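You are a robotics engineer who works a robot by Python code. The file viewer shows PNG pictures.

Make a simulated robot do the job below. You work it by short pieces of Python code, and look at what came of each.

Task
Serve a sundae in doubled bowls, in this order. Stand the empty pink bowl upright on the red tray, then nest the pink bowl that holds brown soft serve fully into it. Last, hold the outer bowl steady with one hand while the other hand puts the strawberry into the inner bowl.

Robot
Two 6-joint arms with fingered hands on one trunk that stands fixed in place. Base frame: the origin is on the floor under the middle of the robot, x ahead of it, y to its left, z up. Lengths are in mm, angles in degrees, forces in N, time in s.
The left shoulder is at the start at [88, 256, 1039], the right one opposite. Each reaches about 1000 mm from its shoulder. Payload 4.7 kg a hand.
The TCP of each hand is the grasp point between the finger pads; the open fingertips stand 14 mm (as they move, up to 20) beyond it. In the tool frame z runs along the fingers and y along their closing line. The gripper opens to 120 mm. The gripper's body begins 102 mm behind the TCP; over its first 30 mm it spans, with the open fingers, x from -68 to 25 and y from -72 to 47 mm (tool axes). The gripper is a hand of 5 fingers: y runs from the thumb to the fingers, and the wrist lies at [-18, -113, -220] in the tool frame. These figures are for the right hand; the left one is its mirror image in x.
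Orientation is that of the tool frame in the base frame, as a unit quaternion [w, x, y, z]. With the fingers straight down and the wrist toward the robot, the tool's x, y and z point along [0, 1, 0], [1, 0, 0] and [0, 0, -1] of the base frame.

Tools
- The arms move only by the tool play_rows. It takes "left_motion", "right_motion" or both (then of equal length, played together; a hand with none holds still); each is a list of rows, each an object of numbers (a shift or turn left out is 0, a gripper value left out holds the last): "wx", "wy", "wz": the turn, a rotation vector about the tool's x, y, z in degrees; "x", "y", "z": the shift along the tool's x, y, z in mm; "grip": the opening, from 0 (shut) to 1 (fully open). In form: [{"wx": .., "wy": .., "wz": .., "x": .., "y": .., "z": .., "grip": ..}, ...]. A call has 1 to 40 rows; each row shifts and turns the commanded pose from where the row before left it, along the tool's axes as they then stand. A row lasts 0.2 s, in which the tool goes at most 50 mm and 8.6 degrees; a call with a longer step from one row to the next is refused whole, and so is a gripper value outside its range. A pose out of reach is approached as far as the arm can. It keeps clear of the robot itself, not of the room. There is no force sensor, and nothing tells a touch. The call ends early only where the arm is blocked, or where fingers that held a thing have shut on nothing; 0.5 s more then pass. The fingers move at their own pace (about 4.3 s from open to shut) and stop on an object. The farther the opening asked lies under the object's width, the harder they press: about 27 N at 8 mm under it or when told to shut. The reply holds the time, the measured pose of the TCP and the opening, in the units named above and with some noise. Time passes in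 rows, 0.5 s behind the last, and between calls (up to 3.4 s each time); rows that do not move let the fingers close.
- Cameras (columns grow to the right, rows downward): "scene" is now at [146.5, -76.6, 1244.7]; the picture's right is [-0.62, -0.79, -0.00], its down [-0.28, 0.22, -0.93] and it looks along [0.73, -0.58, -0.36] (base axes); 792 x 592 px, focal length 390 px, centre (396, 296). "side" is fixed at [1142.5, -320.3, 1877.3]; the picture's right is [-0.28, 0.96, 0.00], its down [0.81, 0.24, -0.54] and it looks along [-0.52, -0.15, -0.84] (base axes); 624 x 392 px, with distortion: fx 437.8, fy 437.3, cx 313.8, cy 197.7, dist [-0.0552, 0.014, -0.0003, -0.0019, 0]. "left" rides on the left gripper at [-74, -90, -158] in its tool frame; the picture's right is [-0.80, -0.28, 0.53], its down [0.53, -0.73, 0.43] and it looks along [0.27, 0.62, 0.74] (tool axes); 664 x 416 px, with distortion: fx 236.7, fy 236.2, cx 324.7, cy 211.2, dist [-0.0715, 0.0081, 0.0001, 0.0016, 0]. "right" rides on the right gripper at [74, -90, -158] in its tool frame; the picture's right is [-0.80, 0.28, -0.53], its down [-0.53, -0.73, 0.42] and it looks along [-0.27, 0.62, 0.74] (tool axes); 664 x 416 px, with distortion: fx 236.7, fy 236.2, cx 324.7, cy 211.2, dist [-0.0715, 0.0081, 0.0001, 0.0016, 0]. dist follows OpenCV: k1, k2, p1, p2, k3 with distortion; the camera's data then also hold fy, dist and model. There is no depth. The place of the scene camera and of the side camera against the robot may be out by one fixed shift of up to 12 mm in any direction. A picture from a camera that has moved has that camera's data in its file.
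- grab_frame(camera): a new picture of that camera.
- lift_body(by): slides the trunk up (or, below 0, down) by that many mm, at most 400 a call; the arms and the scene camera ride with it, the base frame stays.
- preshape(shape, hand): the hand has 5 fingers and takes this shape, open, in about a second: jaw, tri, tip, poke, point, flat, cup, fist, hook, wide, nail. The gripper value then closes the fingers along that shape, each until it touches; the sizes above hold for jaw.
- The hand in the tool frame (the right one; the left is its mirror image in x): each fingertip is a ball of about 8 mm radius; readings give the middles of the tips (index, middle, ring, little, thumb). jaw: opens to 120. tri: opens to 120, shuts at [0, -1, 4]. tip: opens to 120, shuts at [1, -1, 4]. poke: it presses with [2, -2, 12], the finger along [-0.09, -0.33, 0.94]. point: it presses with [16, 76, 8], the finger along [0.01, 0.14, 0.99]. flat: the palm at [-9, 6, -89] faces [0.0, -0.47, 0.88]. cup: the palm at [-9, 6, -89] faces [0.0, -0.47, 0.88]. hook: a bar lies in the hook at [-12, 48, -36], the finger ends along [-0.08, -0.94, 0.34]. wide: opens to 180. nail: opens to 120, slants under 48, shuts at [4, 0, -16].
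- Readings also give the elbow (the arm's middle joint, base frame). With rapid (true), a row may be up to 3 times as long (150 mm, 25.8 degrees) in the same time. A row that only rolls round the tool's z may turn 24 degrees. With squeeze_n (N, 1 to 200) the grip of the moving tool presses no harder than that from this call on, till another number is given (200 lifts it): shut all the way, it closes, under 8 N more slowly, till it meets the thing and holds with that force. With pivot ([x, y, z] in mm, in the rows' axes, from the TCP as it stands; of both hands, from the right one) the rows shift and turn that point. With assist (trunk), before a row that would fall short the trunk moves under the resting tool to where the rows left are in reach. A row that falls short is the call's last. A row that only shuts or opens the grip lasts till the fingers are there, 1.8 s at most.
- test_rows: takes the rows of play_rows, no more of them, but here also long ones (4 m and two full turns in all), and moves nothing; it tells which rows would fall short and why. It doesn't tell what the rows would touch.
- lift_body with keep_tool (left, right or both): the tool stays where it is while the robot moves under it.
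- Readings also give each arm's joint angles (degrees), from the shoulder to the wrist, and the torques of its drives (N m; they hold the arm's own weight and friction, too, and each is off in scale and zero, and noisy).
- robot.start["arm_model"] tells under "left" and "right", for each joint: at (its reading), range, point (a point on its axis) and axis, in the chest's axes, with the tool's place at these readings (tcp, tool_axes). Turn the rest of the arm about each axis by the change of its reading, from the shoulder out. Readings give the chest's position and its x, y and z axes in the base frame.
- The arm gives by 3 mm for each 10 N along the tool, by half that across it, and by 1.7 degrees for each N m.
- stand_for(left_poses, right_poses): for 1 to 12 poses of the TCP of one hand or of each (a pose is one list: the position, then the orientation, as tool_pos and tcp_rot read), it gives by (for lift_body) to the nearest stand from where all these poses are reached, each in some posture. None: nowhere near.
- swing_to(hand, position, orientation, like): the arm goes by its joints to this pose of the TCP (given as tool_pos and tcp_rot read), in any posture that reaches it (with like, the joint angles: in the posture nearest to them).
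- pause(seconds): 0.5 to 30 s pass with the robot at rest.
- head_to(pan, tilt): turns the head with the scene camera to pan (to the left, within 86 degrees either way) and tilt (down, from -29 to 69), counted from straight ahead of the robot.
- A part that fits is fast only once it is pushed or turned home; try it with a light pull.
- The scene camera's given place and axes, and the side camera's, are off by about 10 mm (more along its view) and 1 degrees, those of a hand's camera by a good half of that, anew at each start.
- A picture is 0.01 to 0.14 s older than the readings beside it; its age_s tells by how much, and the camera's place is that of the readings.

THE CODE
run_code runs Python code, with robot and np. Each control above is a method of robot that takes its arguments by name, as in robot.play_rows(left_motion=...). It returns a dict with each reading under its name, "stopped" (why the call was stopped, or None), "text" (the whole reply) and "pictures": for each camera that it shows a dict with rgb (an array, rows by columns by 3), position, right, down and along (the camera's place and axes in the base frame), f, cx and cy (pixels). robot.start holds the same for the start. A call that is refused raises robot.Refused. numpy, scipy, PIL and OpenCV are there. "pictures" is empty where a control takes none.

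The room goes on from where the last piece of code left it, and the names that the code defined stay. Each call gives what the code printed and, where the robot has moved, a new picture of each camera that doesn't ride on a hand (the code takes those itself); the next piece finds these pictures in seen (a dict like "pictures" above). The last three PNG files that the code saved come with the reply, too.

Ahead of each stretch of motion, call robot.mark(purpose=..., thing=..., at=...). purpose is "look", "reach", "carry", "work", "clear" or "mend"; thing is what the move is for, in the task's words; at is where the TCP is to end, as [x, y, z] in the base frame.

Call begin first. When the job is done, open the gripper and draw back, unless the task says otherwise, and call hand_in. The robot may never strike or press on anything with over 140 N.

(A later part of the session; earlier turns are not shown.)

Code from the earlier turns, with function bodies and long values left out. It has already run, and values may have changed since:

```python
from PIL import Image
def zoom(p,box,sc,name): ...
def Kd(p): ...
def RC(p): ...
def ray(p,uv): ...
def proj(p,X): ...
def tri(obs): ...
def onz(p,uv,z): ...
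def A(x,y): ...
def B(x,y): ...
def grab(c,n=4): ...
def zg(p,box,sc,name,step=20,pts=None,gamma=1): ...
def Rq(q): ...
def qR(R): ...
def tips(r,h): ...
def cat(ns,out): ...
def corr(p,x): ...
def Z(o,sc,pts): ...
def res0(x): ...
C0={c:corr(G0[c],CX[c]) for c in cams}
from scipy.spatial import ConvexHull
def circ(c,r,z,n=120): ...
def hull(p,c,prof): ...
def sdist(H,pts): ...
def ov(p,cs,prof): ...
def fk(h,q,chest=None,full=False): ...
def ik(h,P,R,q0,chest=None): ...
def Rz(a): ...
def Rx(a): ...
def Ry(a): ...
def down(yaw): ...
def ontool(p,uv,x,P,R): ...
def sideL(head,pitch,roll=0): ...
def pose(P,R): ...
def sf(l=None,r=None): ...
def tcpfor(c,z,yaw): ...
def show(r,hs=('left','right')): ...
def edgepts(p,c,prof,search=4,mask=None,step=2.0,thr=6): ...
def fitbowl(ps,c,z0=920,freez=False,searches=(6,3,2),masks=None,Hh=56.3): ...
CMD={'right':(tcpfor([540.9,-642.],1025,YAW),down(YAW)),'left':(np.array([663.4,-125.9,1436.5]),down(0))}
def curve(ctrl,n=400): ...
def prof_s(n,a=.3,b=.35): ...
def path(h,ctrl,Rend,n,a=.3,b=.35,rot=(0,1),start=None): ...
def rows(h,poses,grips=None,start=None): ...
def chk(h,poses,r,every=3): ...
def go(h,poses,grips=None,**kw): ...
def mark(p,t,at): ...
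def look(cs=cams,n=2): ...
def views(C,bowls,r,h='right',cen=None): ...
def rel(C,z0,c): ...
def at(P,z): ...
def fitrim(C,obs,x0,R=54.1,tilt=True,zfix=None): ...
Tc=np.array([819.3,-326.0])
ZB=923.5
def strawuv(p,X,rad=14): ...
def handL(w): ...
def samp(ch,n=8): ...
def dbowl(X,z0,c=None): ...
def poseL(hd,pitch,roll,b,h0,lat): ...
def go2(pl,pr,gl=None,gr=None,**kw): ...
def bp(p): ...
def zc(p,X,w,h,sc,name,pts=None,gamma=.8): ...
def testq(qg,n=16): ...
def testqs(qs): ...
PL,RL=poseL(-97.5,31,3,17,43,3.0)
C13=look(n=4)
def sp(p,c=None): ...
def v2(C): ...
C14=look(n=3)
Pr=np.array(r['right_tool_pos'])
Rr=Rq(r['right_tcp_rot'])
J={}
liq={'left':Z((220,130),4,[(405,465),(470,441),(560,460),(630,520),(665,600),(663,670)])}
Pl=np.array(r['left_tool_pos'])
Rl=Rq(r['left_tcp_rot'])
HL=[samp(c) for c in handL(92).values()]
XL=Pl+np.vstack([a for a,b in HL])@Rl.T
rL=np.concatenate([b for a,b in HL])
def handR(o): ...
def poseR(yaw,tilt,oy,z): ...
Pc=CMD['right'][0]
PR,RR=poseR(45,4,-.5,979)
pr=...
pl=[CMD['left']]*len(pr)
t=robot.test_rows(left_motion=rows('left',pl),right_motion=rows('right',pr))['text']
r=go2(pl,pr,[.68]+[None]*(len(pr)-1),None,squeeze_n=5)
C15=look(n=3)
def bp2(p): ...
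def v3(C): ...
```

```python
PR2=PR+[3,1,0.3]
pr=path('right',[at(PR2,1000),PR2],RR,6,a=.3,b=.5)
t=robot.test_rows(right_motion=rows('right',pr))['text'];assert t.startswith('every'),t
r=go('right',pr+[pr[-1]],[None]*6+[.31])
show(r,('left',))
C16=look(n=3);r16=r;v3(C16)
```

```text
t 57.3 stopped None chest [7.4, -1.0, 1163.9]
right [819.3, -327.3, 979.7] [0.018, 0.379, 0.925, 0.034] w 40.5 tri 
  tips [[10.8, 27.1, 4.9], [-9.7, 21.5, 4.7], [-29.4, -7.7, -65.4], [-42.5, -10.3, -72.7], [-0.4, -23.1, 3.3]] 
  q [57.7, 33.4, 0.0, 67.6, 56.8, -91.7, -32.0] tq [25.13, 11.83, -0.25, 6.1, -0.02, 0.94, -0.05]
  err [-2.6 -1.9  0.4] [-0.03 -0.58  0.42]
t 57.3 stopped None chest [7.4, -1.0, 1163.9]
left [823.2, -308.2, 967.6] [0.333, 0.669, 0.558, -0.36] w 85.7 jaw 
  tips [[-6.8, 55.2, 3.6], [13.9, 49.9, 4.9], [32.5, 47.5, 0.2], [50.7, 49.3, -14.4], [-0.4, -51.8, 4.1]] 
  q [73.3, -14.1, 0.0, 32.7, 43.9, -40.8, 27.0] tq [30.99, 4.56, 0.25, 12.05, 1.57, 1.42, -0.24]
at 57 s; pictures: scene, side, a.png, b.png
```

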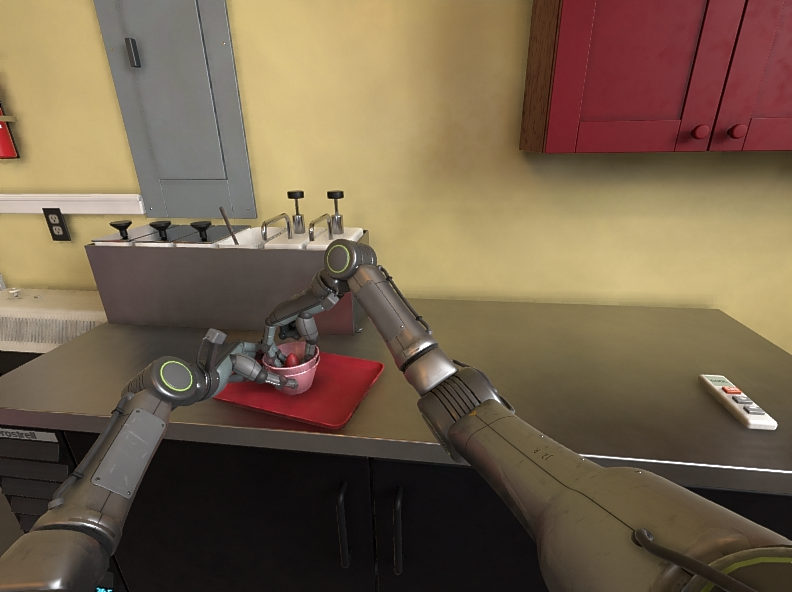

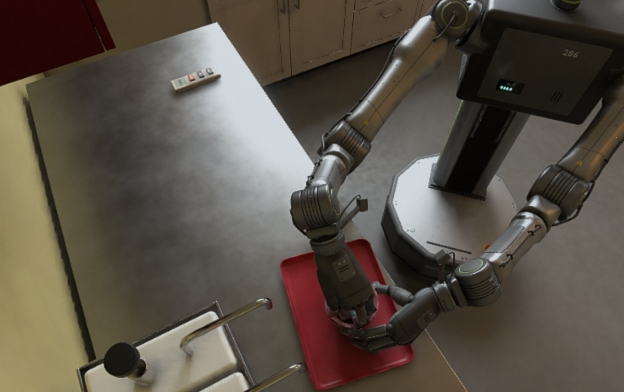

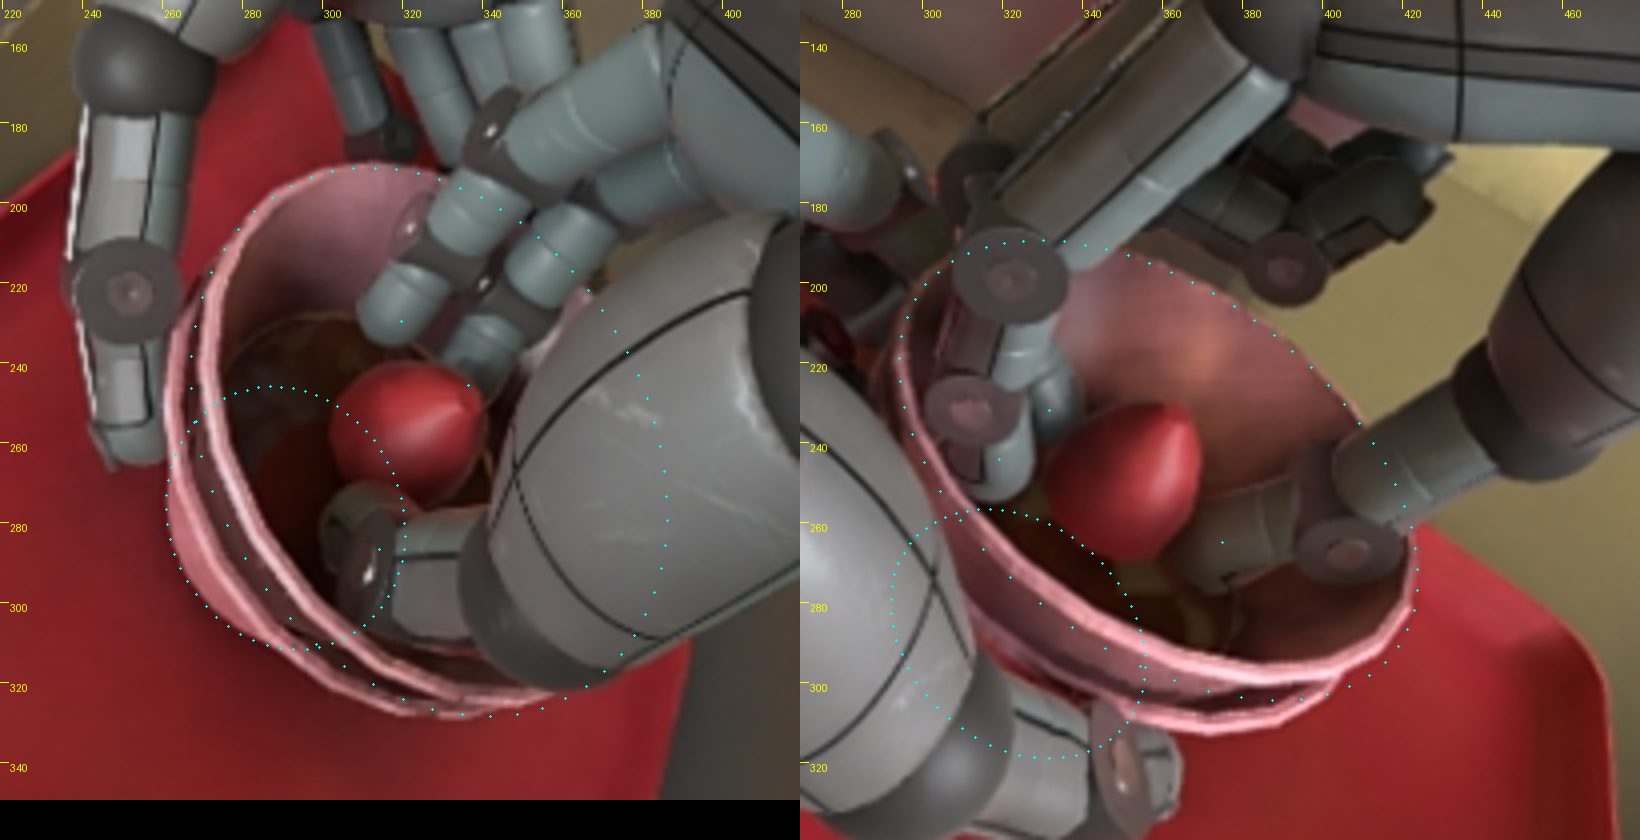

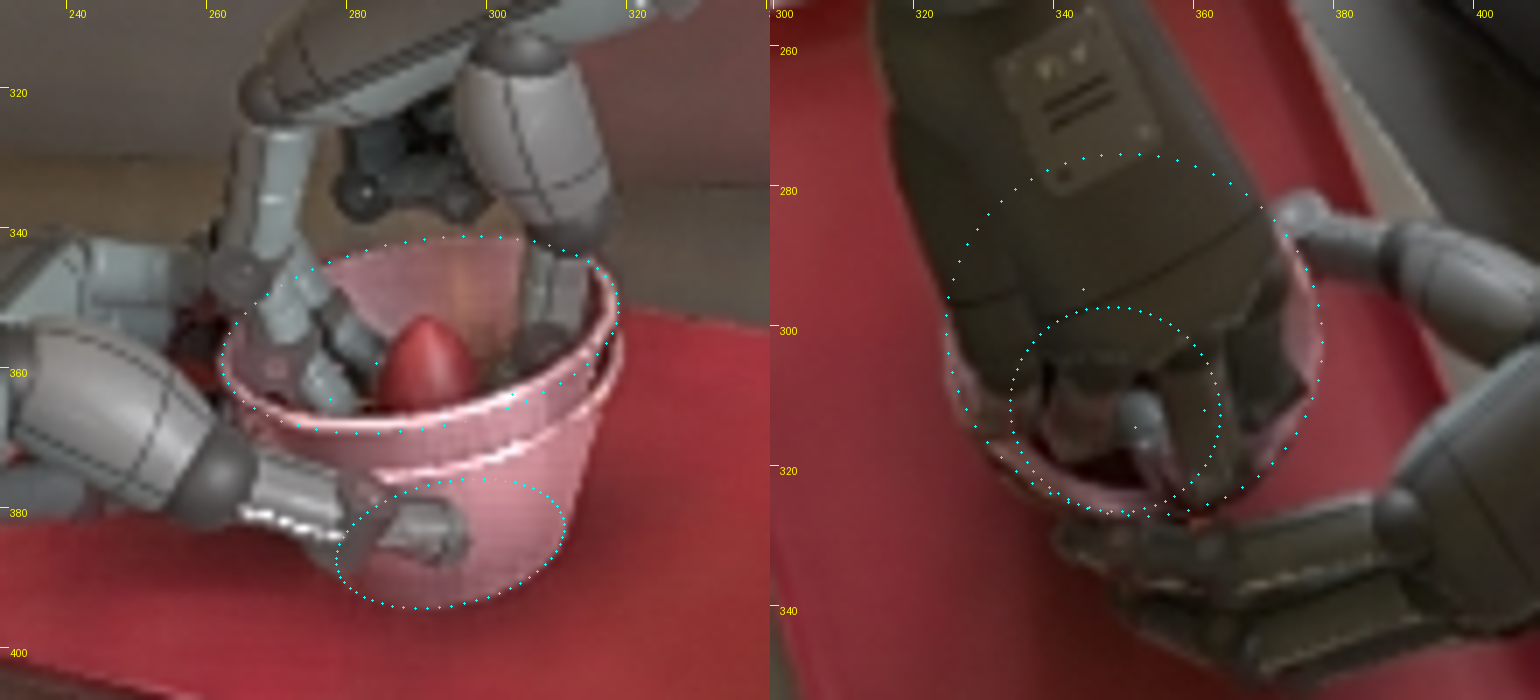

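```python
mark('clear','strawberry',PR2+[0,0,8])
r=go('right',path('right',[PR2+[-.7,-.7,8]],RR,3))
show(r,('left',))
C17=look(n=3);r17=r;v3(C17)
```

```text
t 58.6 stopped None chest [7.8, -1.2, 1163.9]
right [818.4, -326.3, 986.4] [0.015, 0.381, 0.924, 0.031] w 35.7 tri 
  tips [[9.9, 27.5, 4.0], [-9.5, 23.9, 4.2], [-29.8, -9.0, -66.5], [-43.7, -9.8, -73.8], [0.0, -25.9, 3.1]] 
  q [58.3, 33.7, 0.0, 67.5, 56.8, -92.5, -31.5] tq [28.51, 12.2, -0.4, 7.2, 0.78, 1.14, -0.01]
  err [-2.8 -0.2 -0.9] [-0.21 -0.12  0.18]
t 58.6 stopped None chest [7.8, -1.2, 1163.9]
left [823.8, -309.5, 967.6] [0.334, 0.67, 0.558, -0.358] w 85.7 jaw 
  tips [[-6.8, 55.2, 3.6], [13.9, 49.9, 4.9], [32.5, 47.5, 0.2], [50.7, 49.3, -14.4], [-0.4, -51.8, 4.1]] 
  q [73.1, -14.1, 0.0, 33.1, 43.7, -40.8, 27.1] tq [29.9, 5.01, -0.01, 11.75, 1.65, 1.23, -0.22]
at 59 s; pictures: scene, side, a.png, b.png
```

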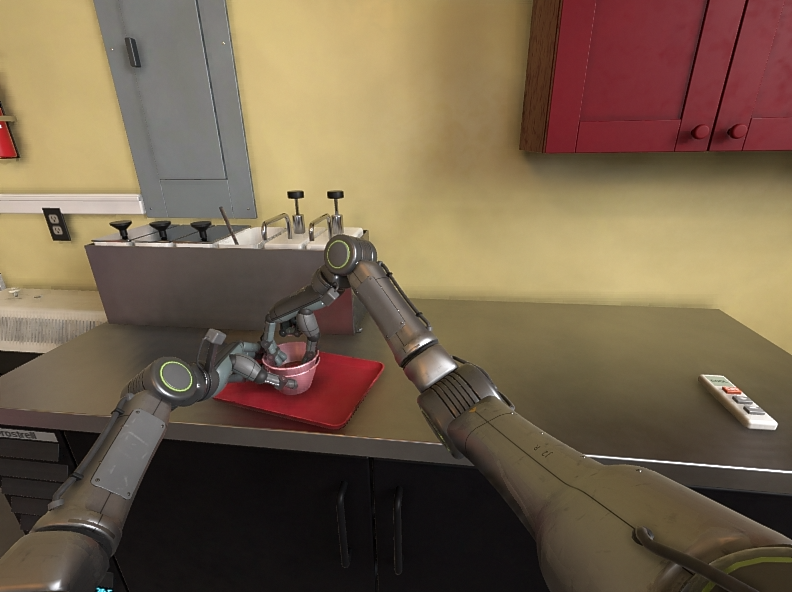

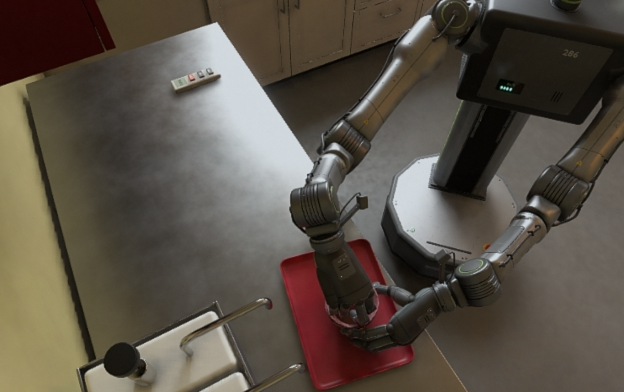

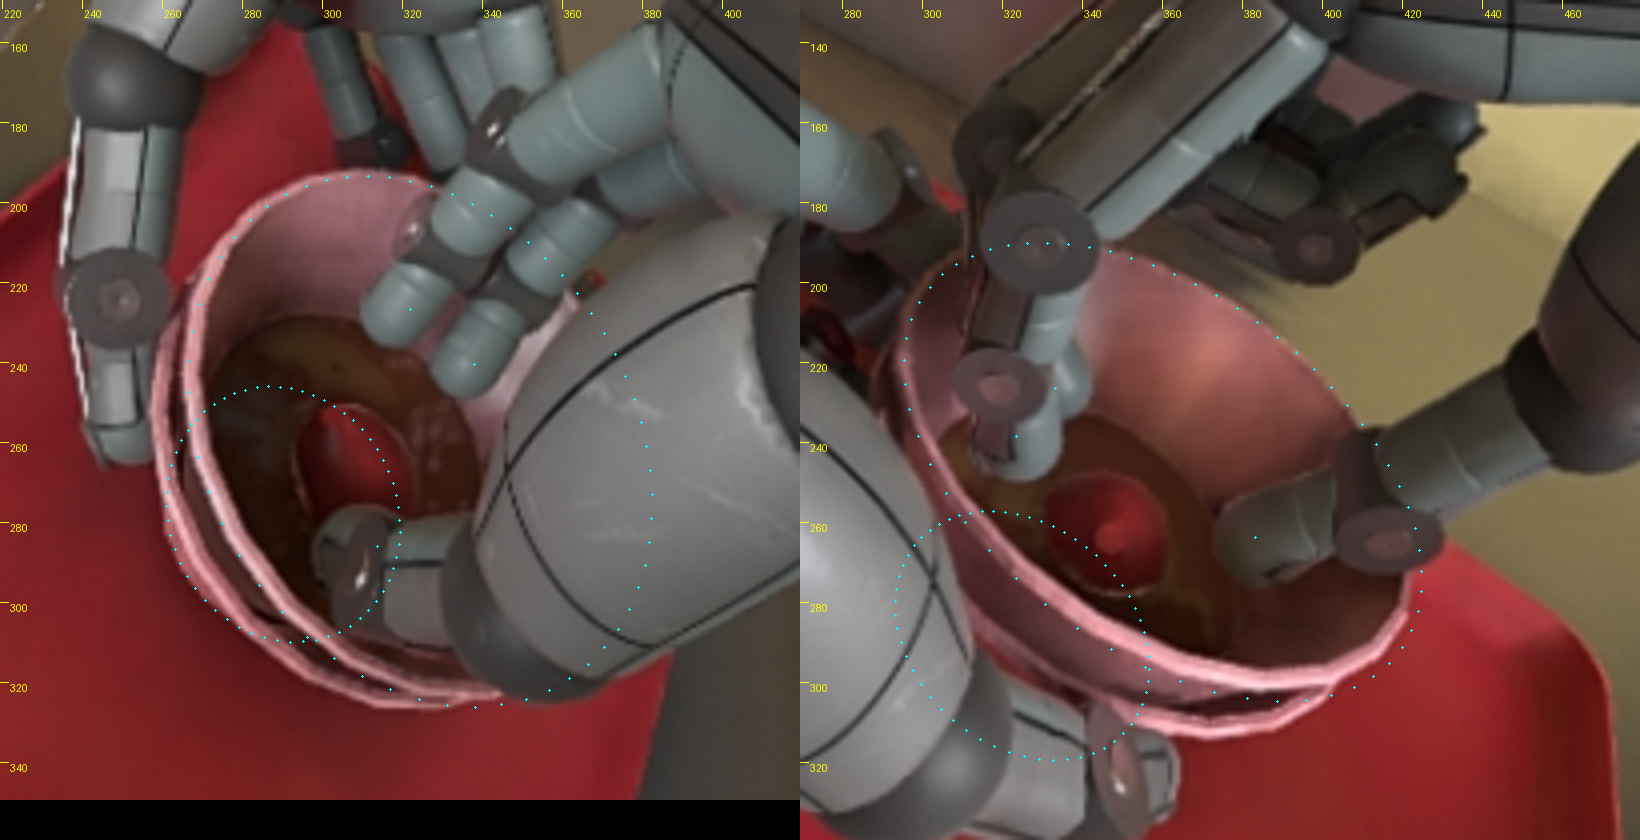

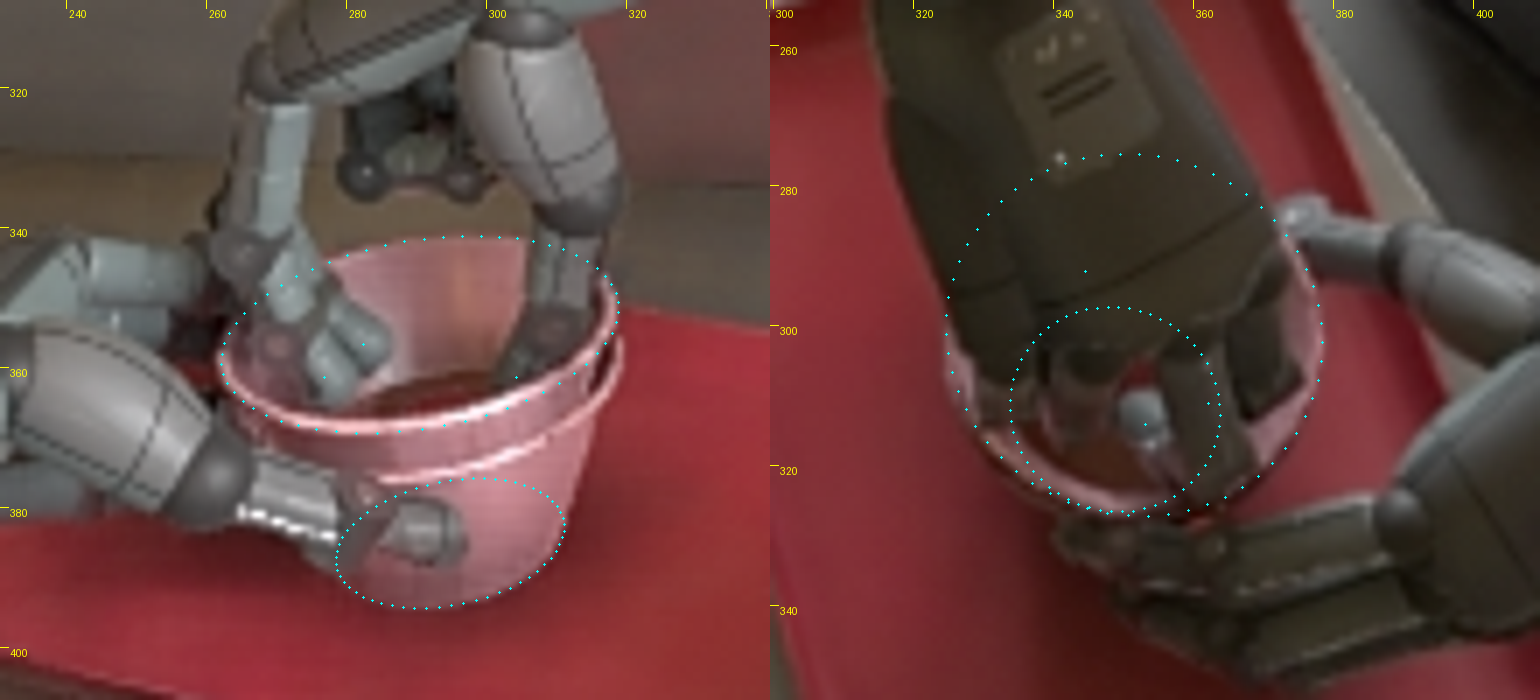

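```python
Pc=CMD['right'][0];Pl0=CMD['left'][0]
Pend=np.array([725,-470,1120.])
pr=path('right',[Pc+[0,0,55],Pc+[-20,-30,100],Pend],down(35),13,rot=(.25,1))
plb=path('left',[Pl0-70*RL[:,2],Pl0-150*RL[:,2]+[-25,0,35]],RL,9,a=.45)
pl=[CMD['left']]*12+plb;pr=pr+[pr[-1]]*(len(pl)-len(pr))
gl=[None]*4+[1.0]+[None]*(len(pl)-5);gr=[None]*5+[1.0]+[None]*(len(pl)-6)
t=robot.test_rows(left_motion=rows('left',pl,gl),right_motion=rows('right',pr,gr))['text'];assert t.startswith('every'),t
mark('clear','outer bowl and strawberry',Pend)
r=go2(pl,pr,gl,gr,squeeze_n=200)
C18=look(n=4);r18=r
def bp3(p): return ov(p,[Tc],[(55.3,ZB+72.5),(55.3,ZB+56.5),(33,ZB)])
zc(C18['scene'],np.r_[Tc,965],40,40,10,'c1.png',bp3(C18['scene']));zc(C18['side'],np.r_[Tc,980],40,40,10,'c2.png',bp3(C18['side']));cat(['c1.png','c2.png'],'a.png')
zc(C18['left'],np.r_[Tc,970],55,55,7,'c1.png',bp3(C18['left']));zc(C18['right'],np.r_[Tc,970],55,55,7,'c2.png',bp3(C18['right']));cat(['c1.png','c2.png'],'b.png')
d=np.abs(C18['side']['rgb'].astype(int)-C0['side']['rgb'].astype(int)).clip(0,85)*3
Image.fromarray(d.astype(np.uint8)).resize((1248,784)).save('c.png')
```

```text
left err [-0.6  0.4  3.7] [ 0.24 -0.2   0.07]
right err [-3.7 -1.1 -1.4] [-0.31 -0.35  0.23]
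t 64.8 stopped None chest [7.3, -1.3, 1163.9]
left [817.5, -182.7, 1081.0] [0.334, 0.67, 0.557, -0.359] w 114.4 jaw 
  tips [[-7.2, 66.2, 4.0], [13.7, 68.2, 4.5], [33.0, 69.0, 1.4], [50.7, 67.0, -22.4], [0.3, -68.3, 2.2]] 
  q [67.0, -4.3, 0.0, 64.0, 41.2, -65.5, 40.5] tq [28.71, 6.13, 0.19, 9.9, 1.16, 1.48, -0.26]
right [721.3, -471.1, 1118.6] [0.004, 0.46, 0.888, -0.001] w 114.3 tri 
  tips [[9.7, 68.1, 4.4], [-9.8, 69.1, 4.6], [-29.0, -8.9, -66.5], [-42.1, -9.7, -74.2], [0.1, -69.1, 2.3]] 
  q [59.5, 54.2, 0.0, 76.5, 69.7, -103.9, -19.1] tq [24.53, 14.8, -0.37, 4.73, 0.5, 1.11, -0.05]
at 71 s; pictures: scene, side, a.png, b.png, c.png
```

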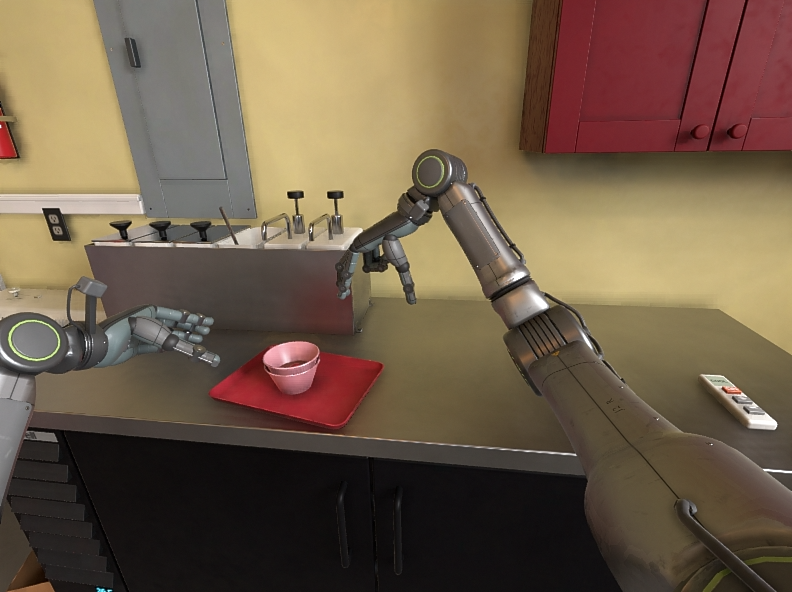

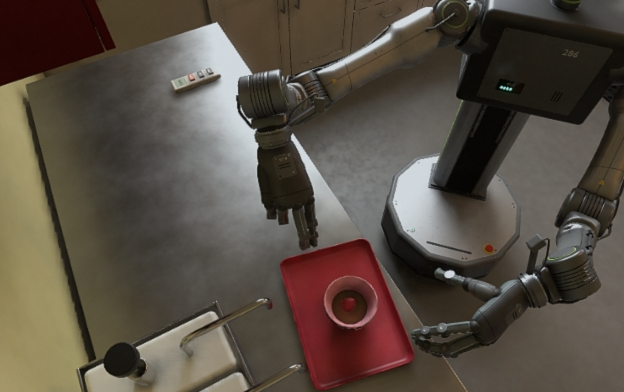

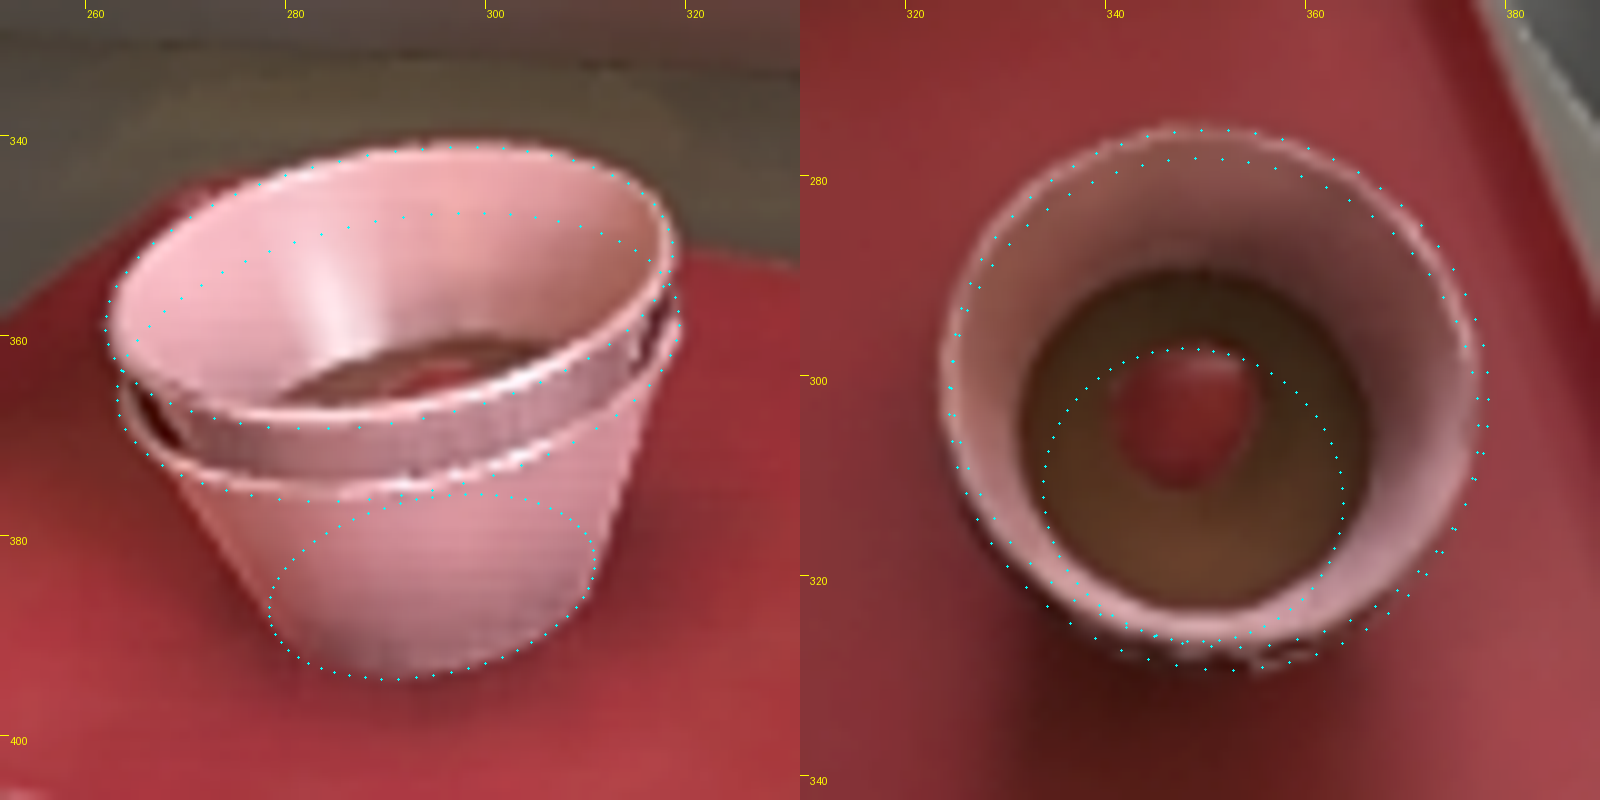

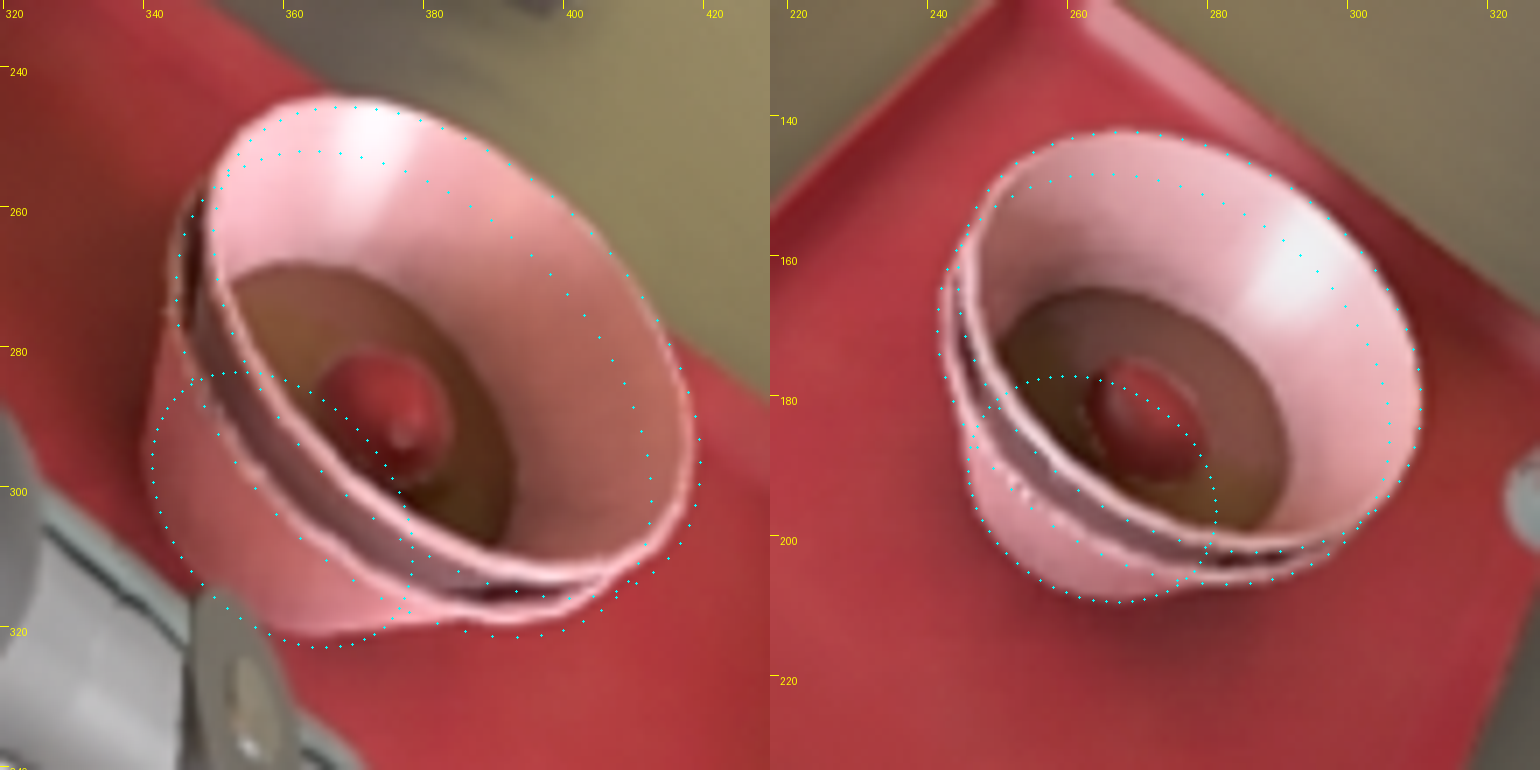

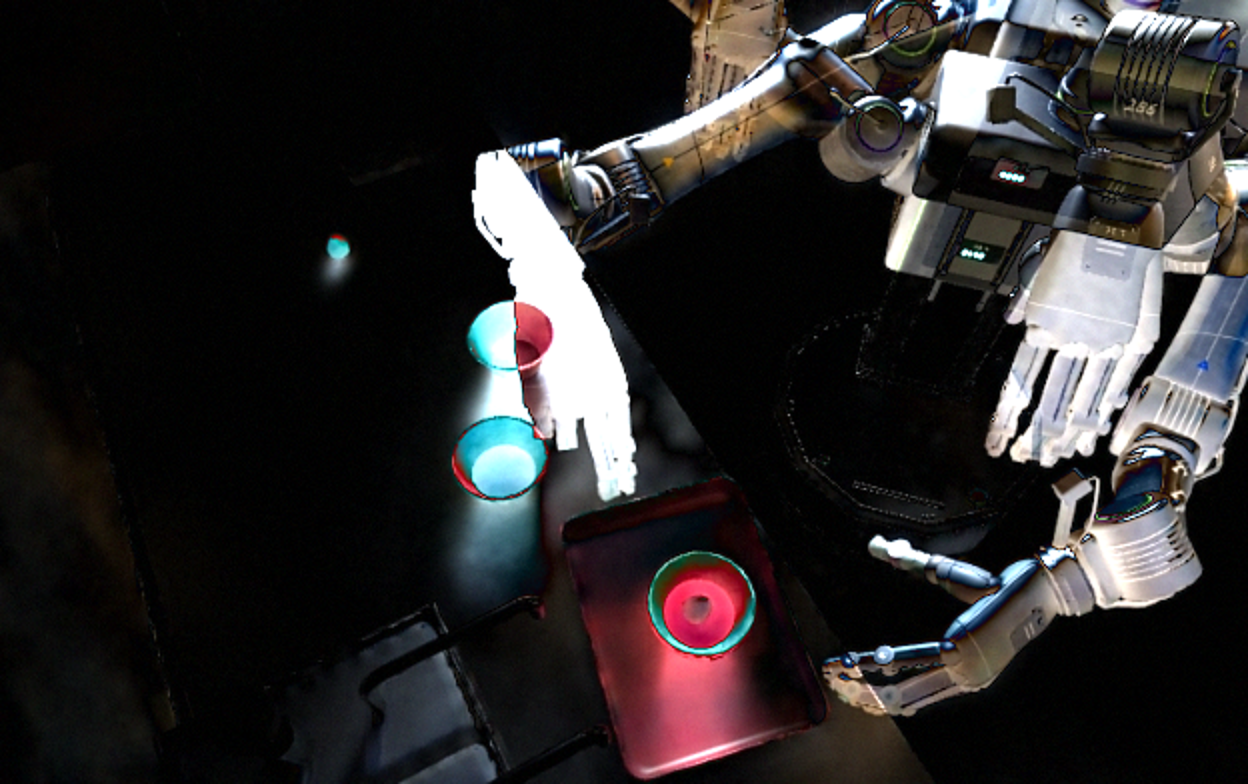

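Request:
hand_in()

```text
Handed in.
```

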